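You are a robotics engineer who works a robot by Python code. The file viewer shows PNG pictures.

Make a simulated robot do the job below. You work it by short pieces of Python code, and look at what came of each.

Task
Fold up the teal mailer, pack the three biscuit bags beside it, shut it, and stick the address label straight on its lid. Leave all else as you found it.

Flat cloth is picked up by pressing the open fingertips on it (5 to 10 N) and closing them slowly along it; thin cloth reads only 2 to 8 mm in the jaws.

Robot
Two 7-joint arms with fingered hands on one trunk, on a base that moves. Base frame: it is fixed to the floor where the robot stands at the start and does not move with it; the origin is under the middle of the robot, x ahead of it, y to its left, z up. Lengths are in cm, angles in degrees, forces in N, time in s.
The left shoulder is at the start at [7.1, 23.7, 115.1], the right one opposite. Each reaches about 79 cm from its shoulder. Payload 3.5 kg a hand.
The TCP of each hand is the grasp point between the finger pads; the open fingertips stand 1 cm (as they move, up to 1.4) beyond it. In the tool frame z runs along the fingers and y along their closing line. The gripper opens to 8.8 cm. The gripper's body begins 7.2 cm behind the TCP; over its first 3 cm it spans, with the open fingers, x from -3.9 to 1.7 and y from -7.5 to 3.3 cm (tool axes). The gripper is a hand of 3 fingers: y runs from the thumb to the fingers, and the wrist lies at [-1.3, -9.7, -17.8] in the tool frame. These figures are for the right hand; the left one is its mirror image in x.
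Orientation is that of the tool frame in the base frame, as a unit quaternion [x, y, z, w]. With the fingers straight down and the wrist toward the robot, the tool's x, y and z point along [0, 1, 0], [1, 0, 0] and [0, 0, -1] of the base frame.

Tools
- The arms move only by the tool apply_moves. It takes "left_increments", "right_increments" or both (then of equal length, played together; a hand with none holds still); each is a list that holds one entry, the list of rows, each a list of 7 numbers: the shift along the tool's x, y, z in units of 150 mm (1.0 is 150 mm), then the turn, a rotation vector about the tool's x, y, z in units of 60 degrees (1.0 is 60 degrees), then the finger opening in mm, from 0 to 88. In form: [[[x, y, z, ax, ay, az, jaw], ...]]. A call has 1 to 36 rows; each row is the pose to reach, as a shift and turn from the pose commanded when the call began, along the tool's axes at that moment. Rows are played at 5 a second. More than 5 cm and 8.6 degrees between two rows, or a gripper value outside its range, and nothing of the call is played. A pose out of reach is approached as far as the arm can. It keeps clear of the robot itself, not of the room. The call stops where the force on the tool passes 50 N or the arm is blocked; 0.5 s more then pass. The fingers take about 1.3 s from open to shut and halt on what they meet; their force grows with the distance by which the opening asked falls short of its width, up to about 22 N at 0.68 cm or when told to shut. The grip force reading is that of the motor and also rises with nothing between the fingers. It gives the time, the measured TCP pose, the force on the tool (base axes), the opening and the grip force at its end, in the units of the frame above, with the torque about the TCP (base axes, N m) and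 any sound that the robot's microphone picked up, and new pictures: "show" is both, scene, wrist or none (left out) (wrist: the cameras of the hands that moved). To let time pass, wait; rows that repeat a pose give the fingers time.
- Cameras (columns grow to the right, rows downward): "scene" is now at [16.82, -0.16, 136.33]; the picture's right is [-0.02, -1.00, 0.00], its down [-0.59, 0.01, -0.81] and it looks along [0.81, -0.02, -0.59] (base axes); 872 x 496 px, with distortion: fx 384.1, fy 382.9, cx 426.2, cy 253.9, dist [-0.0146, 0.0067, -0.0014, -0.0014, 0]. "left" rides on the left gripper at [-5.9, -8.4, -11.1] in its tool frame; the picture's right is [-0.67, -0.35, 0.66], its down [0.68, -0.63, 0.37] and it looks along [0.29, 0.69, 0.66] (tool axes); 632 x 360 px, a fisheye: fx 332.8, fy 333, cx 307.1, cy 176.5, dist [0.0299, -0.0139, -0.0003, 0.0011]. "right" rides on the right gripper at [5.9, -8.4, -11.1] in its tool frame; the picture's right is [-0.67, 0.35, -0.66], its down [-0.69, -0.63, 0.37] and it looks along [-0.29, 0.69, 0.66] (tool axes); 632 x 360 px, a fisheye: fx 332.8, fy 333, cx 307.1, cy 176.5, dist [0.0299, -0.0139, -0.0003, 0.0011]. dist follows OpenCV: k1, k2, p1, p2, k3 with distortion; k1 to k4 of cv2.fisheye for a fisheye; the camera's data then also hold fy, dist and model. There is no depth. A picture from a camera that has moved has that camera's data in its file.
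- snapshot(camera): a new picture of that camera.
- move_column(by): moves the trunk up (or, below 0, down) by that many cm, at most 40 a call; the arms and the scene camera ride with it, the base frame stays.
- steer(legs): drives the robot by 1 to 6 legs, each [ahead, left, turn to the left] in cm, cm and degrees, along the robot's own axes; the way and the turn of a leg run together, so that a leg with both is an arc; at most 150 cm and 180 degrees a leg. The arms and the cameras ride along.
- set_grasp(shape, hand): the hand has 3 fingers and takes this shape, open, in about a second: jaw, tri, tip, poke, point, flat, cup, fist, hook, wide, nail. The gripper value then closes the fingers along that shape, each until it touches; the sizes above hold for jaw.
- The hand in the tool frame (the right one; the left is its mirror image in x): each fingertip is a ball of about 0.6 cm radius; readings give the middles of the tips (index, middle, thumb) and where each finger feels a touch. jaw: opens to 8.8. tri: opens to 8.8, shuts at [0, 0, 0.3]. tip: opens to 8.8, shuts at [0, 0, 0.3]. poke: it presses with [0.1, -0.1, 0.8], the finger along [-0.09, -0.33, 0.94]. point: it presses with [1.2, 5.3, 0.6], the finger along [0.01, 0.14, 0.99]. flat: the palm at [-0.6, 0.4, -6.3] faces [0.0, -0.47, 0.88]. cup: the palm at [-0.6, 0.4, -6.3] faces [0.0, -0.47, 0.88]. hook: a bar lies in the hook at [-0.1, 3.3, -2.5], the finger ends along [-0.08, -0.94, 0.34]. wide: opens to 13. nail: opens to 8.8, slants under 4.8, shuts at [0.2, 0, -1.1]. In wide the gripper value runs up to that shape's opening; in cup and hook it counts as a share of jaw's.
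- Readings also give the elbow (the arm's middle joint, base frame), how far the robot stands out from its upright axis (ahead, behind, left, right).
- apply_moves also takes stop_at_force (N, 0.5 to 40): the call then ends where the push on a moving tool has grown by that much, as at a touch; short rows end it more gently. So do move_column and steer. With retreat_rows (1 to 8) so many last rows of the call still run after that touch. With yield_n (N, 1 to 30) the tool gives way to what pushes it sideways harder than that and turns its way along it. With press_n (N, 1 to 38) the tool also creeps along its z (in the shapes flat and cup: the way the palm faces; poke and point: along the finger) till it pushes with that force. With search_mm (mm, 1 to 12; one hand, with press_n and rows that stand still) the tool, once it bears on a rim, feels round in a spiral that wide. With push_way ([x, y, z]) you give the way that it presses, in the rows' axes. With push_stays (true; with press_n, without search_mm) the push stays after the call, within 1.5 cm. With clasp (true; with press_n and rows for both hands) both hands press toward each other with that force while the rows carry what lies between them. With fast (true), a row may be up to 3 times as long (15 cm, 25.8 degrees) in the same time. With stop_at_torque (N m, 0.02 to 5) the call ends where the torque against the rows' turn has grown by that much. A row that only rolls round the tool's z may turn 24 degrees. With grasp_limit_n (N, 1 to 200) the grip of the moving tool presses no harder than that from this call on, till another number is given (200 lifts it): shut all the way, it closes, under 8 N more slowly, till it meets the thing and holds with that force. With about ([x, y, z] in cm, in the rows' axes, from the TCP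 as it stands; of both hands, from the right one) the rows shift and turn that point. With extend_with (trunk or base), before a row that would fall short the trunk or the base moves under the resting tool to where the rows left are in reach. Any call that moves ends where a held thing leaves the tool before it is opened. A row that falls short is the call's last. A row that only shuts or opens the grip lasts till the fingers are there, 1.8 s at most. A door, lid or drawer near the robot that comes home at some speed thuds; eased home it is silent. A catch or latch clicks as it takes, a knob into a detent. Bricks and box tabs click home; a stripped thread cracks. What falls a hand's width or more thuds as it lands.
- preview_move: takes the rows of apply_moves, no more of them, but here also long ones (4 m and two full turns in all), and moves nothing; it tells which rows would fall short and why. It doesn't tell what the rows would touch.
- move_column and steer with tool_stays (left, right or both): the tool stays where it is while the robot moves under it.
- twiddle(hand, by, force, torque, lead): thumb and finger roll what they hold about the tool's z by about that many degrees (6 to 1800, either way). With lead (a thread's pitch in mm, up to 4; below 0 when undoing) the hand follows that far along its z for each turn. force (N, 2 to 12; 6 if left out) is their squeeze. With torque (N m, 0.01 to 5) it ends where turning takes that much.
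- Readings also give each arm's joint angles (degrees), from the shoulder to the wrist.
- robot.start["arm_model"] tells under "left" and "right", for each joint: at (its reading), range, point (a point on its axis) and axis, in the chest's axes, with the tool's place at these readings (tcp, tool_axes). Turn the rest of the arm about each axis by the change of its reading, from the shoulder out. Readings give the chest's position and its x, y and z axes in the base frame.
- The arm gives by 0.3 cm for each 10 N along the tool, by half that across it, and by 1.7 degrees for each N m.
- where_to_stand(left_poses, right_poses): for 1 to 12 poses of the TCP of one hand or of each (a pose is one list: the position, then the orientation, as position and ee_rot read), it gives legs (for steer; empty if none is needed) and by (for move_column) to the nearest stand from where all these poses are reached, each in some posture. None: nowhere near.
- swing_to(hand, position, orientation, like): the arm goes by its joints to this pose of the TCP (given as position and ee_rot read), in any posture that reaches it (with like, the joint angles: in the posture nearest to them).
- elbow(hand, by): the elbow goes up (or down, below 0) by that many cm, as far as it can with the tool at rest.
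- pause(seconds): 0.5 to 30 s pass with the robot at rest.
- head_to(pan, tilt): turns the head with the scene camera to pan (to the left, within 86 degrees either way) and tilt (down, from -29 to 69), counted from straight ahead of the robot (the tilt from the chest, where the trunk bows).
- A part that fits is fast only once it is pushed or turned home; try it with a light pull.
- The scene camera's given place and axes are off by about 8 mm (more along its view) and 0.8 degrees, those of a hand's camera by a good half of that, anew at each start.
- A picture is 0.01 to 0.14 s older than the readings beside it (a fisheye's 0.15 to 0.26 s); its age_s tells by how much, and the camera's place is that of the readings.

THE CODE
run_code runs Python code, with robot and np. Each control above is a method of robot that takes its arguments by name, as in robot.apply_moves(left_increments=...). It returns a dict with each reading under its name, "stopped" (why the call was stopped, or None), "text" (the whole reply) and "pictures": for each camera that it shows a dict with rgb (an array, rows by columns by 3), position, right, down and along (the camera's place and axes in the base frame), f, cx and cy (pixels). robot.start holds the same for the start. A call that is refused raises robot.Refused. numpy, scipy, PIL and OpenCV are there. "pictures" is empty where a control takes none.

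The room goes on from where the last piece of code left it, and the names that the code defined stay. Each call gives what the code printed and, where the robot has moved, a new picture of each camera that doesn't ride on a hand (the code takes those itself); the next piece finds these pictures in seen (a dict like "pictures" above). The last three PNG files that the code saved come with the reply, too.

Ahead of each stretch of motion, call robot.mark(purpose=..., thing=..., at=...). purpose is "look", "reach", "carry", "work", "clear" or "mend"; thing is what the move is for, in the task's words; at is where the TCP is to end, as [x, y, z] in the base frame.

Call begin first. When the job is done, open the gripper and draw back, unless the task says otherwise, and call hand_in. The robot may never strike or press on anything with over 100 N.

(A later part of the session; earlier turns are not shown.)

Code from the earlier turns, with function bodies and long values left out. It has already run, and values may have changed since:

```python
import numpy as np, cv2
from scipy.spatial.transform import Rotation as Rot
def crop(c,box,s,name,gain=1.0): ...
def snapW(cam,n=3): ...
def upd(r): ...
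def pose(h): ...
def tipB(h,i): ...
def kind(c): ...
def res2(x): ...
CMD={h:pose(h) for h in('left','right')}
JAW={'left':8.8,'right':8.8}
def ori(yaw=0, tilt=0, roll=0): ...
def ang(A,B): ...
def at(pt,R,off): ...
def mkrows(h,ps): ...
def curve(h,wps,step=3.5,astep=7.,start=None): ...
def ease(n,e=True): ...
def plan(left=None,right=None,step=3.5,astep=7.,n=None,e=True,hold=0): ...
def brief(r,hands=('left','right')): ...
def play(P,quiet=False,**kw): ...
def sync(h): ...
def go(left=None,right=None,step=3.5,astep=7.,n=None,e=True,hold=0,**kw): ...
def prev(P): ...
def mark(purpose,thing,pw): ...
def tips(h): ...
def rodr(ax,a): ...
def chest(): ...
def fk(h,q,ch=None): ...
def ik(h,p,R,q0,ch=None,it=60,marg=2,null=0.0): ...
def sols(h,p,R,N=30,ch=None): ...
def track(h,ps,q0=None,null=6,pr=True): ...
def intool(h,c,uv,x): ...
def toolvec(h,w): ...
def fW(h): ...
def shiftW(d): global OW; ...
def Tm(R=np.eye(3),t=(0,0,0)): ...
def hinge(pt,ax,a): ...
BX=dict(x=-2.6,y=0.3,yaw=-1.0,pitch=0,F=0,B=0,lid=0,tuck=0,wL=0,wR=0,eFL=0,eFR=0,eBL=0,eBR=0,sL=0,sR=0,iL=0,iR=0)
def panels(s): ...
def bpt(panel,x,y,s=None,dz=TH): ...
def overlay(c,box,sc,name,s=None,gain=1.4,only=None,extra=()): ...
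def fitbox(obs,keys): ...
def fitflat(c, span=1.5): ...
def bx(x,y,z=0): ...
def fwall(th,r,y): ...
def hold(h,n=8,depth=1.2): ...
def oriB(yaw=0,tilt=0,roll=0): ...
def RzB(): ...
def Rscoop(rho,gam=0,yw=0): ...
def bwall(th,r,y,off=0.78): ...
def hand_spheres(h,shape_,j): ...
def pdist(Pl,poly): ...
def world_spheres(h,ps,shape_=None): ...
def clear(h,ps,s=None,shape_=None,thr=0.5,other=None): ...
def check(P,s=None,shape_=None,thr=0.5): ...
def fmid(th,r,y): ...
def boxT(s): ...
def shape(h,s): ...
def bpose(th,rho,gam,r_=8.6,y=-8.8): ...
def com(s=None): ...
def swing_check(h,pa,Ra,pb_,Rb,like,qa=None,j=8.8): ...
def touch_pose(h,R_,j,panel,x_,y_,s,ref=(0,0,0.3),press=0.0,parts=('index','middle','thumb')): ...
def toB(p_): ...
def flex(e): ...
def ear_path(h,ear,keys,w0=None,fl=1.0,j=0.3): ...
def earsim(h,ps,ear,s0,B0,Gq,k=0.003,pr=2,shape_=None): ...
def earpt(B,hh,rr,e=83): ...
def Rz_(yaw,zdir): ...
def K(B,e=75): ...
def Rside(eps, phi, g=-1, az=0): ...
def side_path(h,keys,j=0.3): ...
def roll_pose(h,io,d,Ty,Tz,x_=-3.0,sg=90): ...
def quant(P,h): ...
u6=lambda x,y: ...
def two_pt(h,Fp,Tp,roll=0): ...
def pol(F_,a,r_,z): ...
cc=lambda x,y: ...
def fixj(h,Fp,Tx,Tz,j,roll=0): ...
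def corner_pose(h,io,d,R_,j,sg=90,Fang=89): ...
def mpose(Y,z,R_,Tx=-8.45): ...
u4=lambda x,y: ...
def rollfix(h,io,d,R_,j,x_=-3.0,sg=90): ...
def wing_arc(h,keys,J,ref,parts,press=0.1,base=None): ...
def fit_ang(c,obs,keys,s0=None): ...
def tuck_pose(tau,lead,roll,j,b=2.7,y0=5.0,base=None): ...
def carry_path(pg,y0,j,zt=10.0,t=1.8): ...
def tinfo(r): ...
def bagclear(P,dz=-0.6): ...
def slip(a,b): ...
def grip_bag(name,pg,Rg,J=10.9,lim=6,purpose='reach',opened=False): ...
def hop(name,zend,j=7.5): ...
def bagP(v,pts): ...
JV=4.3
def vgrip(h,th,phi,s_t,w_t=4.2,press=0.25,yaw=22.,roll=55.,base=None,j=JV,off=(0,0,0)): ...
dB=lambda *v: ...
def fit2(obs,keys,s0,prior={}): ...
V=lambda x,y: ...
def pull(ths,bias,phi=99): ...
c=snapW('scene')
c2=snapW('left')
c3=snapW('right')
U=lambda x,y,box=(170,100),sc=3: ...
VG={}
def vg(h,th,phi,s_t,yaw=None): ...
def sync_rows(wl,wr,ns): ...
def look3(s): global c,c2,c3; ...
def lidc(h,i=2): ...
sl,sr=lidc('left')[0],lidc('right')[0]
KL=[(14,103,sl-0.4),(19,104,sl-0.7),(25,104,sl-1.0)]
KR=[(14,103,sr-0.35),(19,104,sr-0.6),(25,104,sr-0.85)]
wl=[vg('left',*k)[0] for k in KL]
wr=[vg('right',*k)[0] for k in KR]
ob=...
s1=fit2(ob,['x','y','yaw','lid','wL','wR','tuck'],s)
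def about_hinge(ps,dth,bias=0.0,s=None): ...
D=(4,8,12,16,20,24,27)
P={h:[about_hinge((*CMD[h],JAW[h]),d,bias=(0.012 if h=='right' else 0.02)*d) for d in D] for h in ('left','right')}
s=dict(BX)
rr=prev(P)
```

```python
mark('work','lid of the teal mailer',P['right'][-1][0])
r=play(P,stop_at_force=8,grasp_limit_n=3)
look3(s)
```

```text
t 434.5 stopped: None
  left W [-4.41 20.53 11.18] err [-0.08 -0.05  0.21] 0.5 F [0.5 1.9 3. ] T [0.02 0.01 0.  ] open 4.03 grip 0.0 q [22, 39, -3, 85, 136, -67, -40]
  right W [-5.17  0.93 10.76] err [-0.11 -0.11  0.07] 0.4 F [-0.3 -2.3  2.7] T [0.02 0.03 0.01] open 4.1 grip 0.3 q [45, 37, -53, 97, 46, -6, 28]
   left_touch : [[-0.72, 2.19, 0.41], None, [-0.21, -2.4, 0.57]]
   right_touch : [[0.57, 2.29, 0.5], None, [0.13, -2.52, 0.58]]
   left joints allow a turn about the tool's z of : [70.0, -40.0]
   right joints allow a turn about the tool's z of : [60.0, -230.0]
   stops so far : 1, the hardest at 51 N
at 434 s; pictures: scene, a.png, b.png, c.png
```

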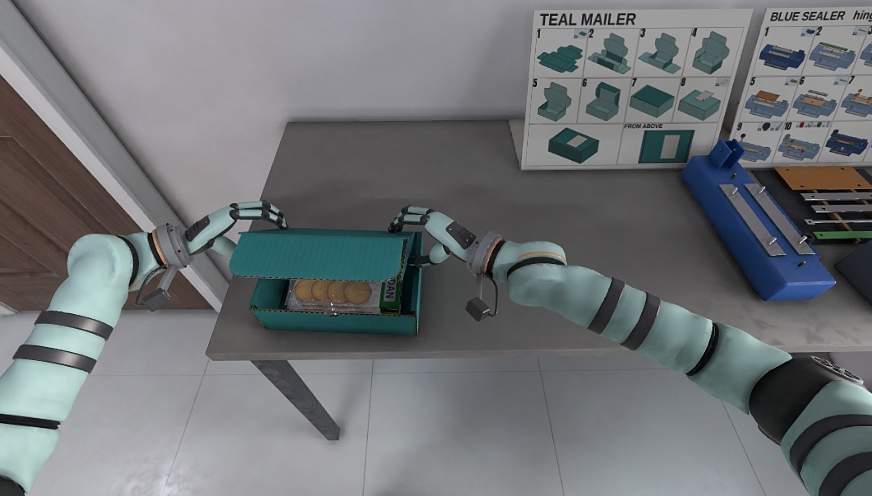

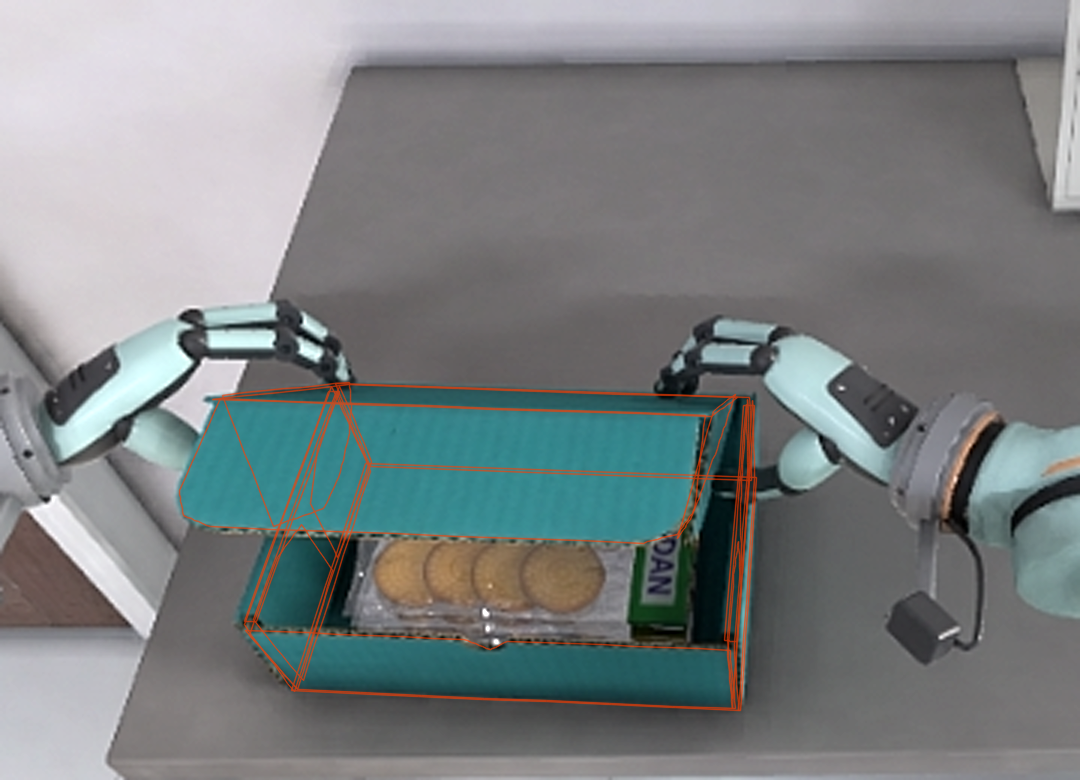

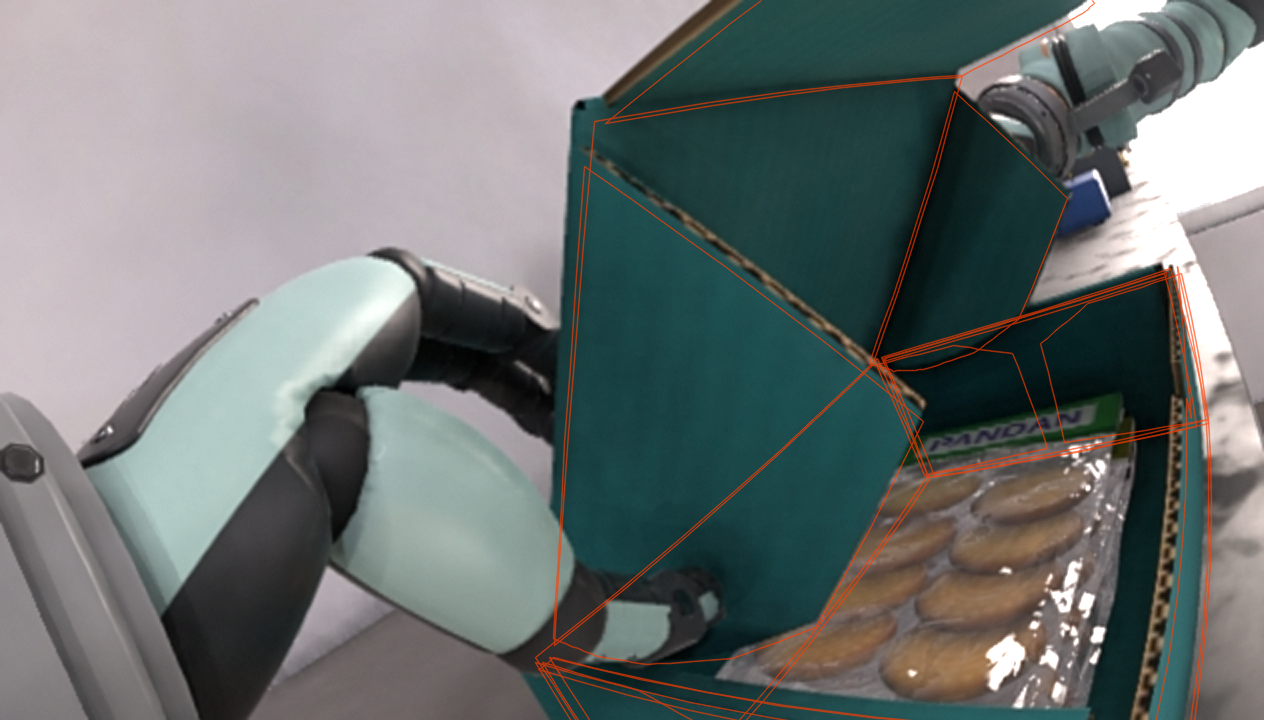

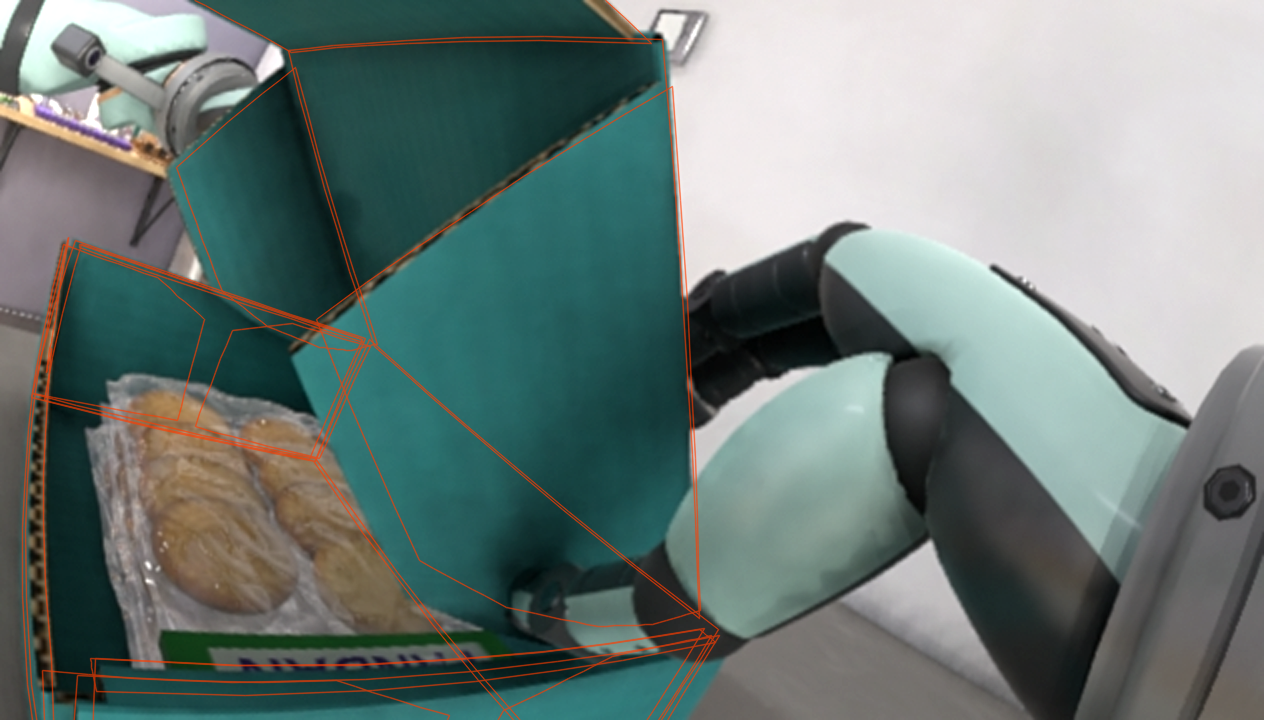

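```python
BX.update(s); BX.update(x=-7.05,wL=100,wR=100); BX['lid']=46.0; sync('left'); sync('right')
JT=4.6; YT=0.5; ROLL=25
def tuck2(th,tau,b=4.3,fclear=0.0,press=0.0,mint=4,tilt=None,j=JT,base=None):
    s=dict(base or BX); s.update(lid=th,tuck=tau,wL=90,wR=90)
    c_=bpt('tuck',30+b,YT,s,-(0.66-press))
    def mk(t):
        R_=oriB(0,t,ROLL); return (at(c_,R_,(0,-(j/2+0.62),0.2)),R_,j)
    if tilt is None:
        n_,C_,r__=hand_spheres('right','wide',j); m=np.array([k in('index','middle') for k in n_]); T,G=panels(s)
        def gap(t):
            p_,R_,_=mk(t); W_=p_+C_[m]@R_.T
            return min((pdist((W_-T[k][:3,3])@T[k][:3,:3],G[k])-r__[m]).min() for k in ('lid','tuck'))
        t=70.
        while t>mint and gap(t)>fclear: t-=0.25
        tilt=t
    return mk(tilt),s,tilt
TT=[tuck2(th,tau,fclear=fc,press=pr) for th,tau,fc,pr in ((46,45,0.9,-0.3),(46.5,58,0.8,0.0),(47,72,0.6,0.1),(48,86,0.4,0.2),(49,98,0.2,0.3),(50,106,0.0,0.35))]
for w,s_,t in TT: print(s_['lid'],s_['tuck'],t,toB(w[0]).round(1),clear('right',w,s_,thr=0.8,other=(*CMD['left'],4)))
p,R=CMD['right']; w0=TT[0][0]
wr=[(p+dB(0.3,-3.8,1.6),R,JT),(bx(1.5,-16.5,17.5),oriB(8,22,40),JT),(bx(-2.5,-9,22.0),oriB(3,12,30),JT),(w0[0]+dB(0,-2.0,2.4),w0[1],JT),(w0[0]+dB(0,0,0.6),w0[1],JT)]
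P=plan(right=wr,step=3.2); P['right']=[(a_,b_,JT) for a_,b_,_ in P['right']]
pl,Rl_=CMD['left']; P['left']=[(pl+dB(0,min(0.55,0.2*(i+1)),0),Rl_,JAW['left']) for i in range(len(P['right']))]
check(P,thr=0.6); rr=prev(P); q=track('right',P['right']); q=track('right',[w for w,_,_ in TT],q)
```

```text
46 45 4.0 [-3.8  0.4 19.9] {('thumb', 'tuck'): 0.4}
46.5 58 13.75 [-4.1  0.4 19. ] {('middle', 'lid'): 0.8, ('thumb', 'tuck'): 0.1}
47 72 23.0 [-4.1  0.4 18.1] {('middle', 'lid'): 0.6, ('middle', 'tuck'): 0.7, ('thumb', 'tuck'): -0.0}
48 86 28.0 [-3.9  0.4 17.1] {('index', 'lid'): 0.6, ('middle', 'lid'): 0.4, ('index', 'tuck'): 0.8, ('thumb', 'tuck'): -0.1}
49 98 26.0 [-3.3  0.4 16. ] {('index', 'lid'): 0.4, ('middle', 'lid'): 0.2, ('thumb', 'tuck'): -0.3}
50 106 21.25 [-2.8  0.4 15.2] {('index', 'lid'): 0.3, ('middle', 'lid'): -0.0, ('thumb', 'tuck'): -0.3}
right 14 rows; near: {'index-lid': [0.3, 0, 0]}
left 14 rows; near: {'index-lid': [-0.4, 0, 13], 'middle-lid': [0.0, 0, 13], 'thumb-wL': [-0.1, 0, 13], 'index-wL': [0.6, 2, 13]}
every row is in reach
left fingertips at the last pose, as now bent (base frame): [[95.3, 63.2, 90.8], [96.6, 63.4, 90.3], [93.7, 66.6, 87.0]]
right fingertips at the last pose, as now bent (base frame): [[88.3, 57.6, 98.5], [87.6, 56.5, 97.9], [83.1, 59.3, 97.9]]
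right maxerr 0.0 qend [  57.   -3.  -39.  104.   46. -121.  113.] min [  31.   -4.  -57.   97.   44. -125.   28.] max [ 57.  46. -25. 124.  51.  -1. 113.] elbow [-29. -18.  18.]
right maxerr 0.0 qend [ 54.   7. -56. 104.  21. -99. 114.] min [  54.   -2.  -60.  103.   15. -120.  113.] max [ 56.   7. -40. 109.  46. -99. 116.] elbow [-29. -23.  16.]
at 434 s; pictures: scene
```

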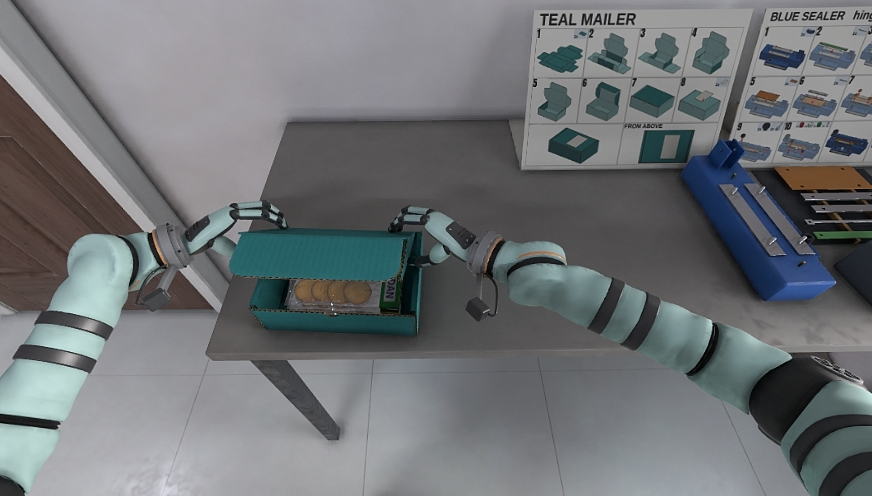

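```python
import inspect
print({h:len(v) for h,v in P.items()})
for h in P:
    for p_,R_,j in P[h]: print(h,np.round(p_,2),np.round(R_[:,2],2),np.round(R_[:,1],2),round(j,2))
print([ (t[1]['lid'],t[1]['tuck'],t[2],np.round(t[0][0],2)) for t in TT])
print(JT,YT,ROLL,JV,VG,JAW)
look3(BX)
```

```text
{'right': 14, 'left': 14}
right [-5.11 -0.55 11.24] [ 0.23  0.72 -0.65] [0.6  0.42 0.68] 4.6
right [-5.07 -2.76 12.25] [ 0.23  0.72 -0.65] [0.6  0.42 0.68] 4.6
right [-5.14 -3.8  13.34] [ 0.24  0.71 -0.66] [0.68 0.36 0.63] 4.6
right [-5.35 -4.63 14.36] [ 0.24  0.7  -0.68] [0.76 0.3  0.57] 4.6
right [-5.67 -5.23 15.38] [ 0.24  0.69 -0.69] [0.83 0.22 0.51] 4.6
right [-6.08 -5.59 16.44] [ 0.24  0.67 -0.7 ] [0.89 0.15 0.44] 4.6
right [-6.55 -5.68 17.63] [ 0.23  0.66 -0.72] [0.93 0.07 0.37] 4.6
right [-7.62 -4.16 19.32] [ 0.22  0.61 -0.76] [0.95 0.05 0.31] 4.6
right [-9.06 -1.14 21.07] [ 0.2   0.55 -0.81] [0.96 0.03 0.26] 4.6
right [-10.06   2.01  22.  ] [ 0.18  0.5  -0.85] [ 0.98 -0.    0.21] 4.6
right [-10.54   5.1   22.19] [ 0.14  0.47 -0.87] [ 0.99 -0.02  0.15] 4.6
right [-10.85   8.29  22.3 ] [ 0.11  0.43 -0.9 ] [ 0.99 -0.05  0.09] 4.6
right [-10.86  10.51  21.73] [ 0.09  0.42 -0.9 ] [ 1.   -0.06  0.07] 4.6
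right [-10.78  11.49  20.51] [ 0.09  0.42 -0.9 ] [ 1.   -0.06  0.07] 4.6
left [-4.4  20.67 11.1 ] [ 0.17 -0.75 -0.64] [ 0.56 -0.46  0.68] 3.98
left [-4.39 20.87 11.1 ] [ 0.17 -0.75 -0.64] [ 0.56 -0.46  0.68] 3.98
left [-4.38 21.02 11.1 ] [ 0.17 -0.75 -0.64] [ 0.56 -0.46  0.68] 3.98
left [-4.38 21.02 11.1 ] [ 0.17 -0.75 -0.64] [ 0.56 -0.46  0.68] 3.98
left [-4.38 21.02 11.1 ] [ 0.17 -0.75 -0.64] [ 0.56 -0.46  0.68] 3.98
left [-4.38 21.02 11.1 ] [ 0.17 -0.75 -0.64] [ 0.56 -0.46  0.68] 3.98
left [-4.38 21.02 11.1 ] [ 0.17 -0.75 -0.64] [ 0.56 -0.46  0.68] 3.98
left [-4.38 21.02 11.1 ] [ 0.17 -0.75 -0.64] [ 0.56 -0.46  0.68] 3.98
left [-4.38 21.02 11.1 ] [ 0.17 -0.75 -0.64] [ 0.56 -0.46  0.68] 3.98
left [-4.38 21.02 11.1 ] [ 0.17 -0.75 -0.64] [ 0.56 -0.46  0.68] 3.98
left [-4.38 21.02 11.1 ] [ 0.17 -0.75 -0.64] [ 0.56 -0.46  0.68] 3.98
left [-4.38 21.02 11.1 ] [ 0.17 -0.75 -0.64] [ 0.56 -0.46  0.68] 3.98
left [-4.38 21.02 11.1 ] [ 0.17 -0.75 -0.64] [ 0.56 -0.46  0.68] 3.98
left [-4.38 21.02 11.1 ] [ 0.17 -0.75 -0.64] [ 0.56 -0.46  0.68] 3.98
[(46, 45, 4.0, array([-10.78,  11.49,  19.91])), (46.5, 58, 13.75, array([-11.07,  11.51,  18.98])), (47, 72, 23.0, array([-11.13,  11.51,  18.15])), (48, 86, 28.0, array([-10.89,  11.5 ,  17.08])), (49, 98, 26.0, array([-10.3 ,  11.46,  16.  ])), (50, 106, 21.25, array([-9.78, 11.43, 15.15]))]
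4.6 0.5 25 4.3 {'left': (3.7, 25.0), 'right': (3.9, 27.0)} {'left': 3.979716941238002, 'right': 4.3}
at 434 s; pictures: a.png, b.png, c.png
```

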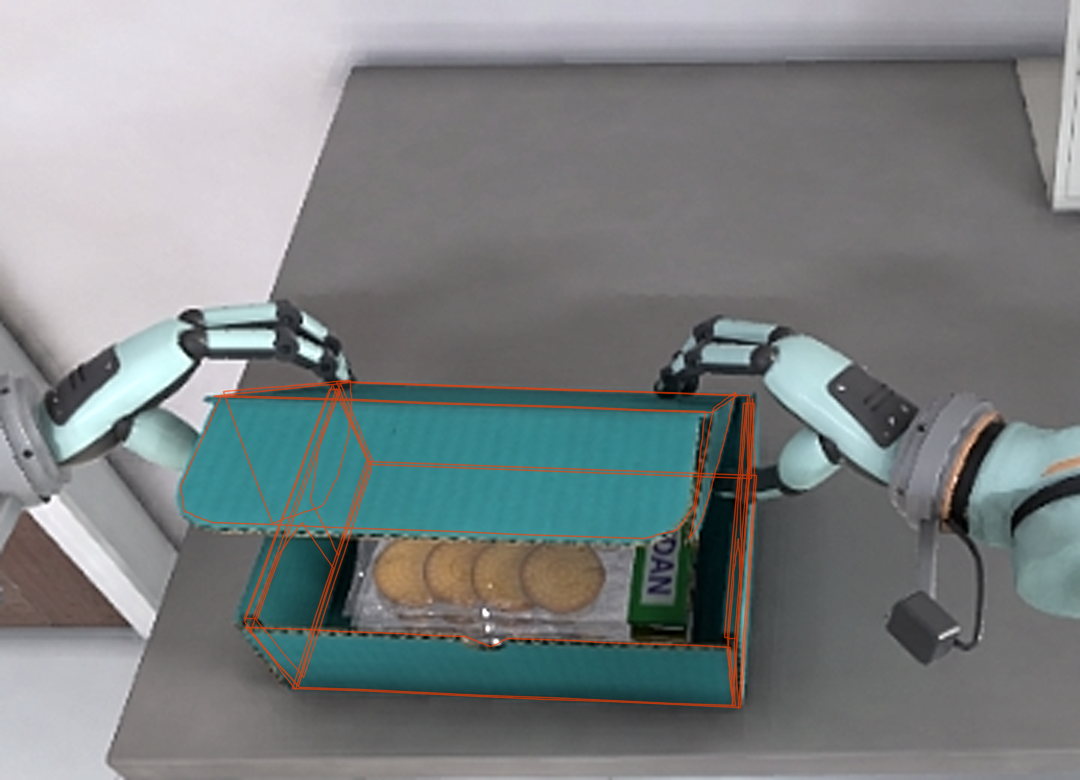

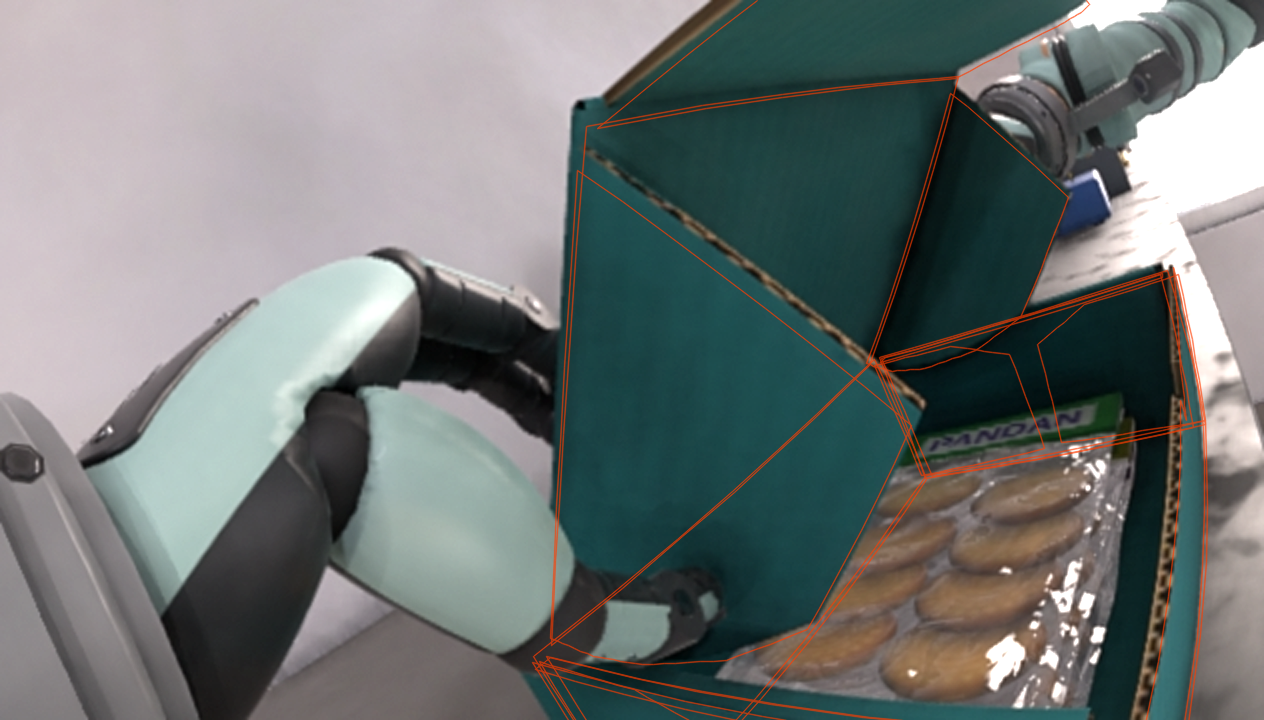

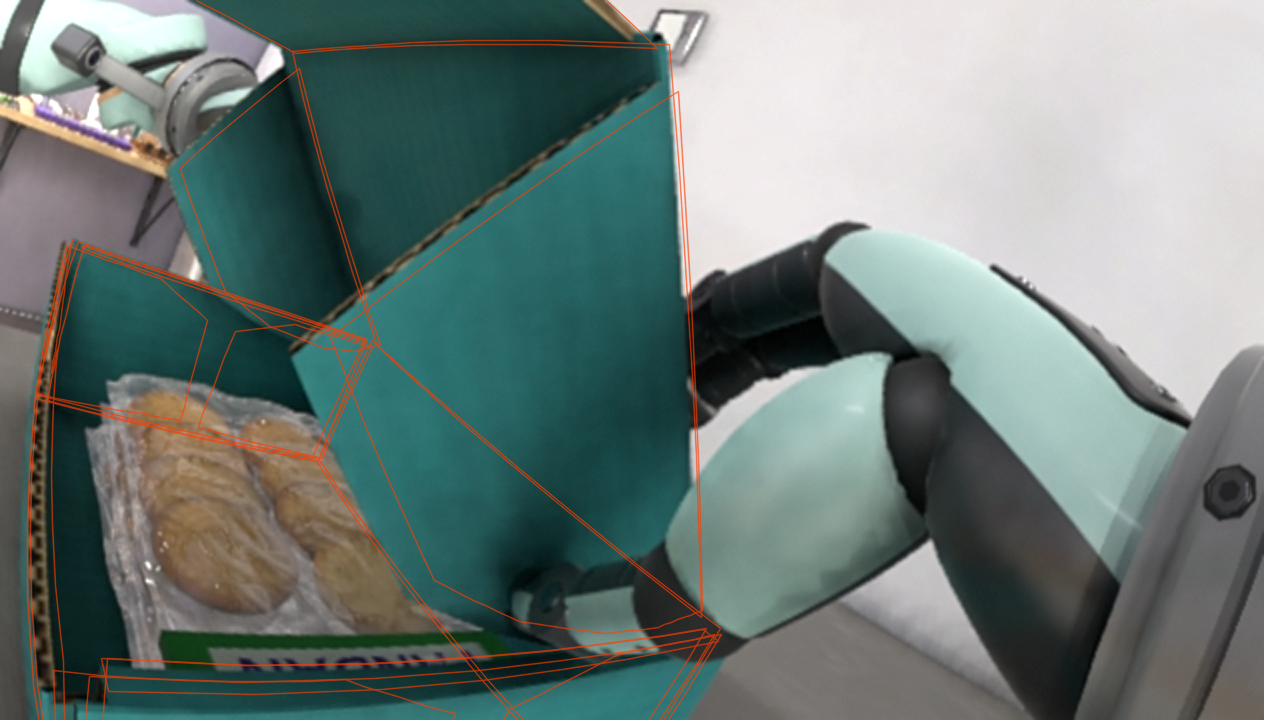

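```python
mark('reach','tuck flap of the mailer lid',P['right'][-1][0])
r=play(P)
print(tips('right').round(2),tips('left').round(2))
look3(BX)
```

```text
t 438.4 stopped: None
  right W [-10.74  11.28  20.53] err [ 0.03 -0.21  0.02] 0.4 F [ 0.4 -0.4  0.2] T [-0.    0.01  0.01] open 4.58 grip 0.1 q [67, 8, -49, 106, 58, -118, 128]
  left W [-4.34 21.08 11.15] err [0.04 0.06 0.05] 0.3 F [ 1.4 -0.1  2.6] T [-0.01  0.05 -0.03] open 3.97 grip 0.0 q [22, 40, -3, 84, 137, -67, -40]
   left_touch : [[-0.58, 2.17, 0.38], None, [-0.28, -2.38, 0.67]]
   left joints allow a turn about the tool's z of : [70.0, -40.0]
   right joints allow a turn about the tool's z of : [30.0, -320.0]
   stops so far : 1, the hardest at 51 N
[[ -7.85  11.67  20.6 ]
 [ -7.8   10.37  20.11]
 [-13.72  11.54  20.02]] [[-3.29 19.6  12.86]
 [-2.04 20.07 12.35]
 [-5.8  22.15  9.08]]
at 438 s; pictures: scene, a.png, b.png, c.png
```

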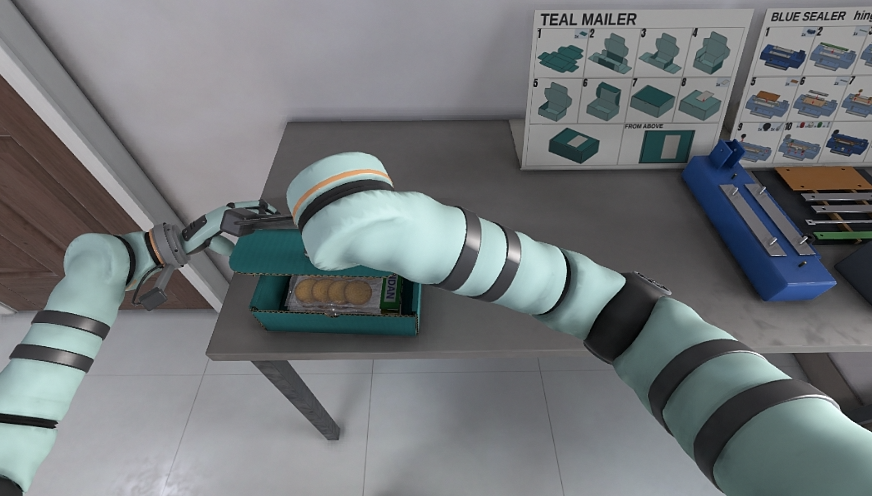

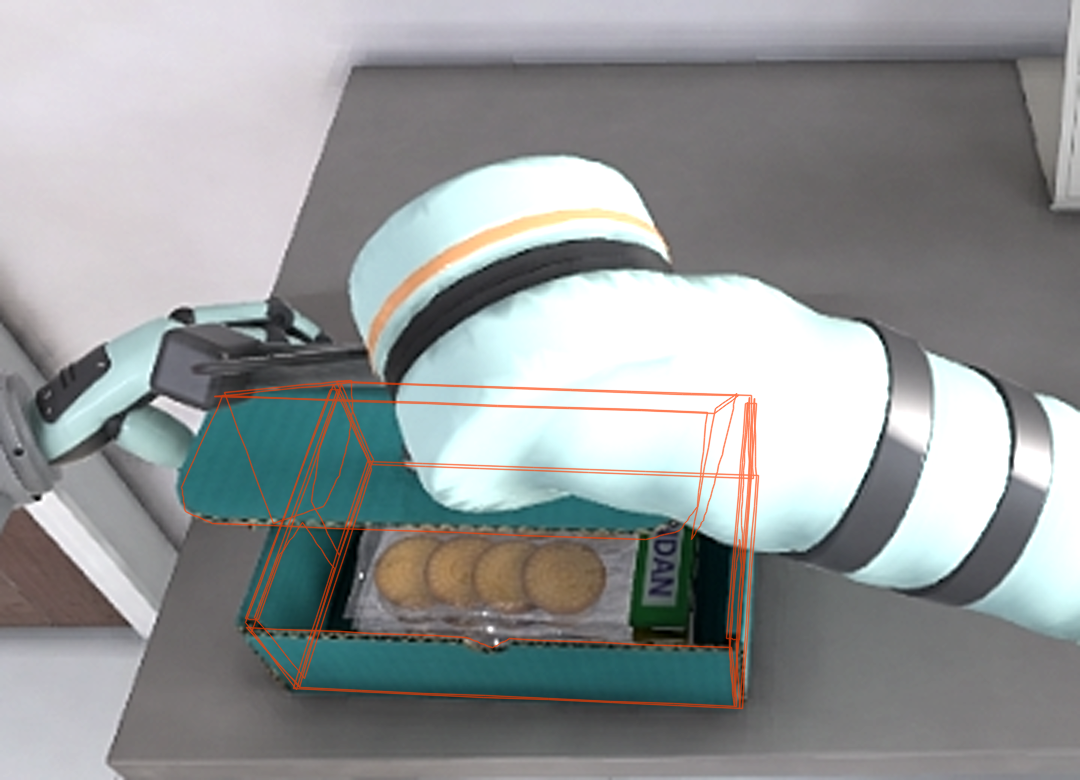

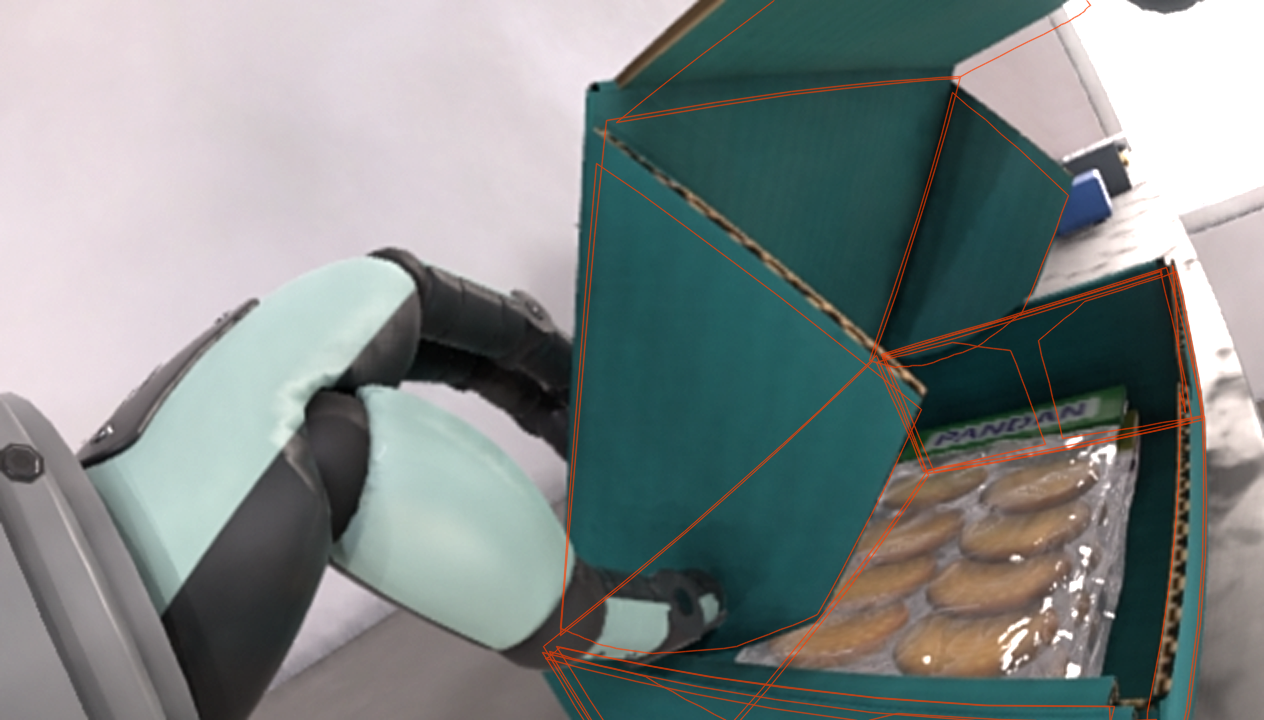

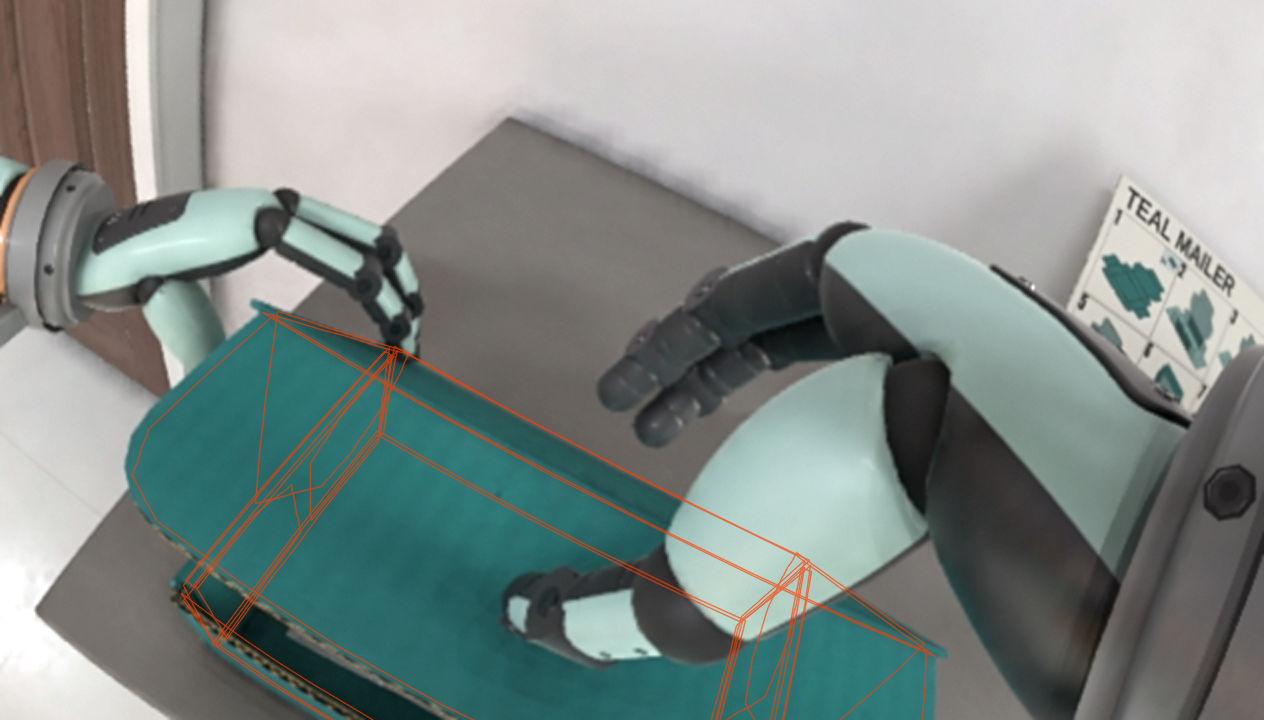

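```python
P=plan(right=[t[0] for t in TT[1:]],step=0.7,astep=4.)
print(len(P['right']))
prev(P)
mark('work','tuck flap of the mailer lid',P['right'][-1][0])
r=play(P,stop_at_force=14)
print(tips('right').round(2),tips('left').round(2)); tinfo(r)
s=dict(BX); s.update(lid=50,tuck=106,wL=97,wR=92)
look3(s)
```

```text
11
every row is in reach
right fingertips at the last pose, as now bent (base frame): [[89.2, 57.2, 94.0], [89.0, 55.9, 93.5], [84.1, 58.8, 91.7]]
t 441.5 stopped: None
  right W [-9.71 11.29 14.94] err [ 0.08 -0.15 -0.21] 0.5 F [-1.1 -1.2  3.2] T [0.   0.09 0.01] open 4.73 grip 0.0 q [65, 13, -66, 106, 30, -103, 130]
   left_touch : [None, None, [-0.32, -2.51, 0.72]]
   right_touch : [None, [-1.08, 2.59, 0.62], [-0.43, -3.2, 0.83]]
   right joints allow a turn about the tool's z of : [40.0, -210.0]
   stops so far : 1, the hardest at 51 N
[[ -6.96  11.68  15.84]
 [ -6.77  10.47  15.41]
 [-12.51  11.61  13.62]] [[-3.3  19.49 12.91]
 [-2.1  20.15 12.3 ]
 [-5.86 22.23  9.02]]
 tool tips [[0.45, 2.86, 0.36], [-0.84, 2.95, 0.31], [0.04, -3.1, 0.26]] z [15.84 15.41 13.62]
at 441 s; pictures: scene, a.png, b.png, c.png
```

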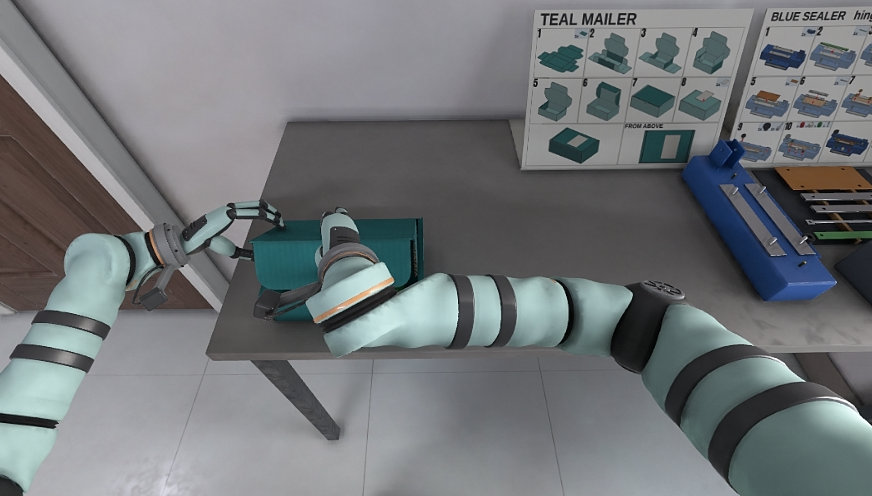

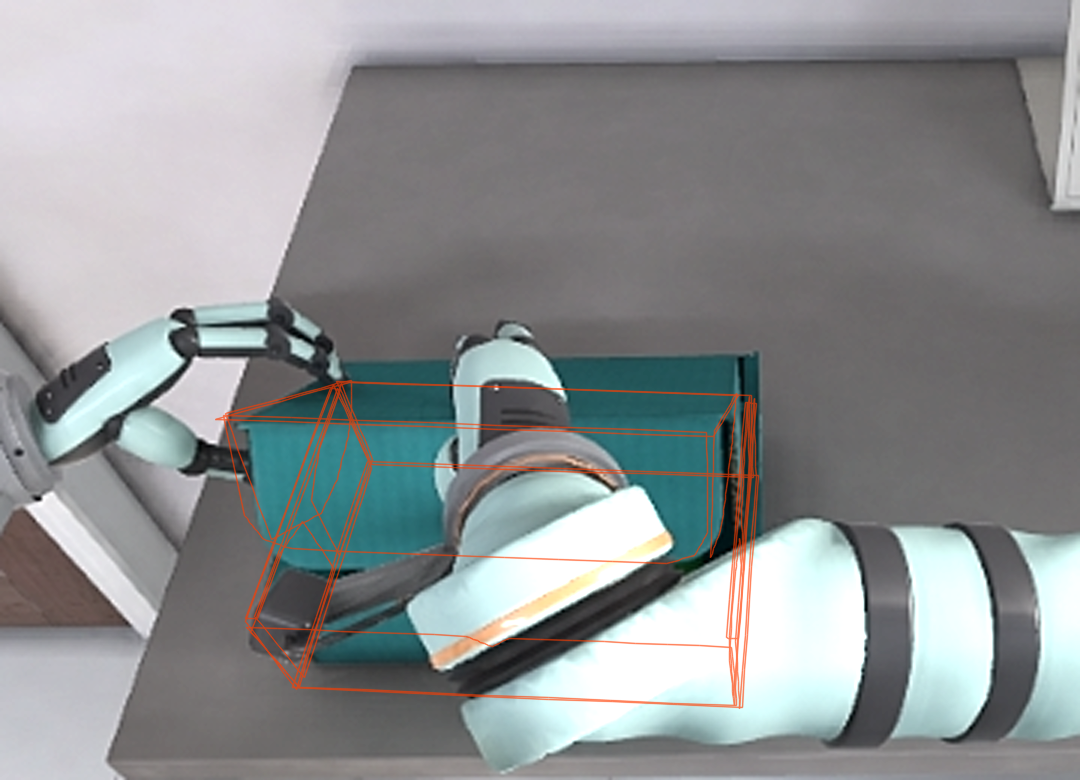

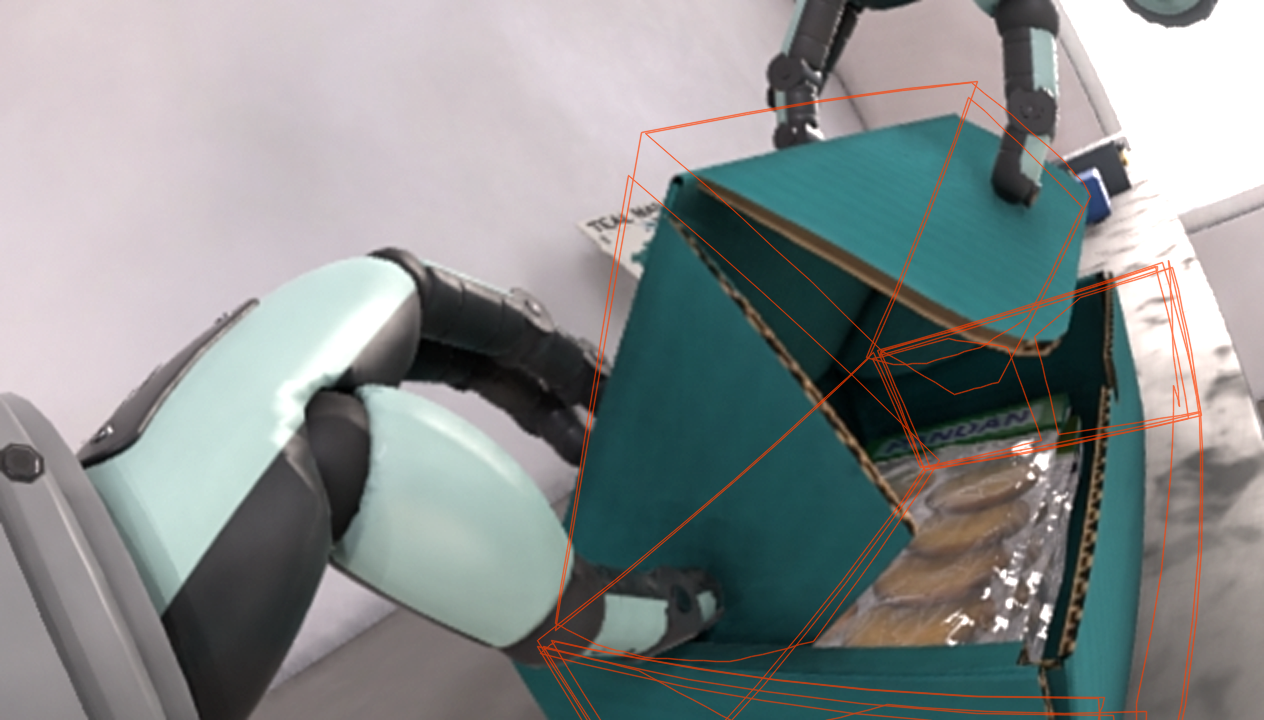

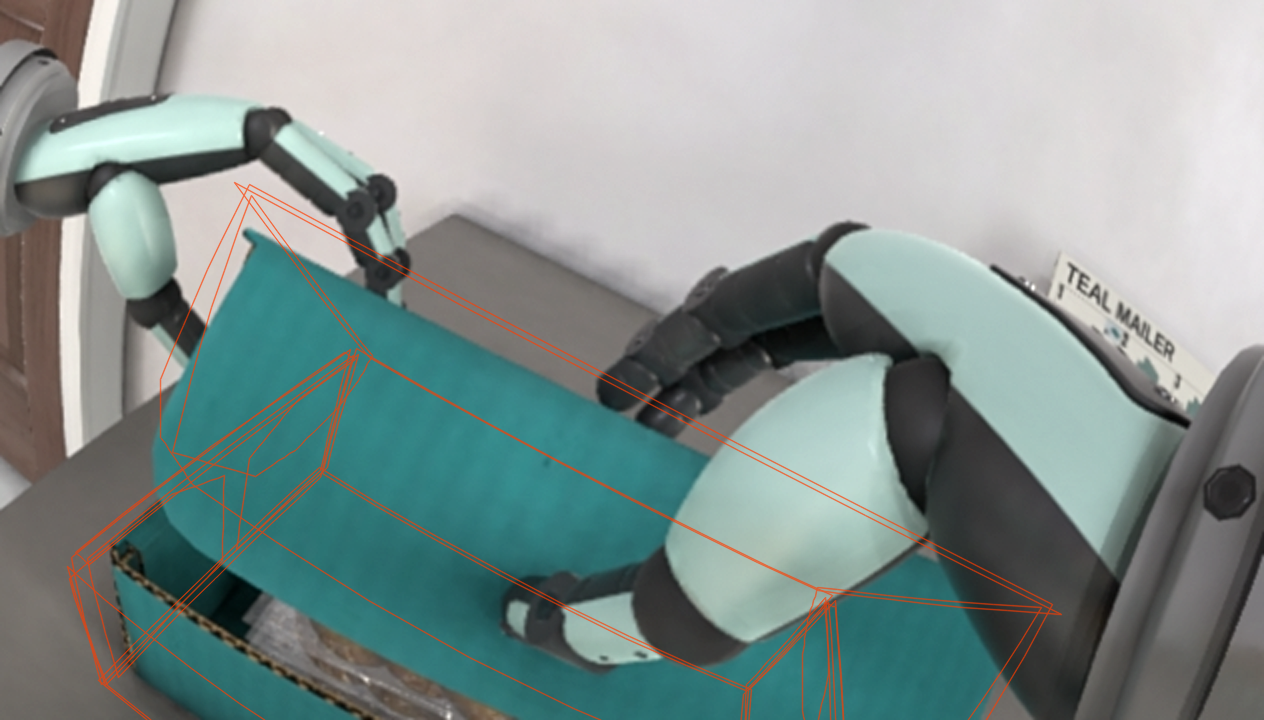

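```python
crop(c,(220,190,460,350),5,'a.png',1.3); crop(c2,(300,20,632,360),3,'b.png',1.4); crop(c3,(0,80,400,360),3,'c.png',1.3)
```

```text
at 441 s; pictures: a.png, b.png, c.png
```

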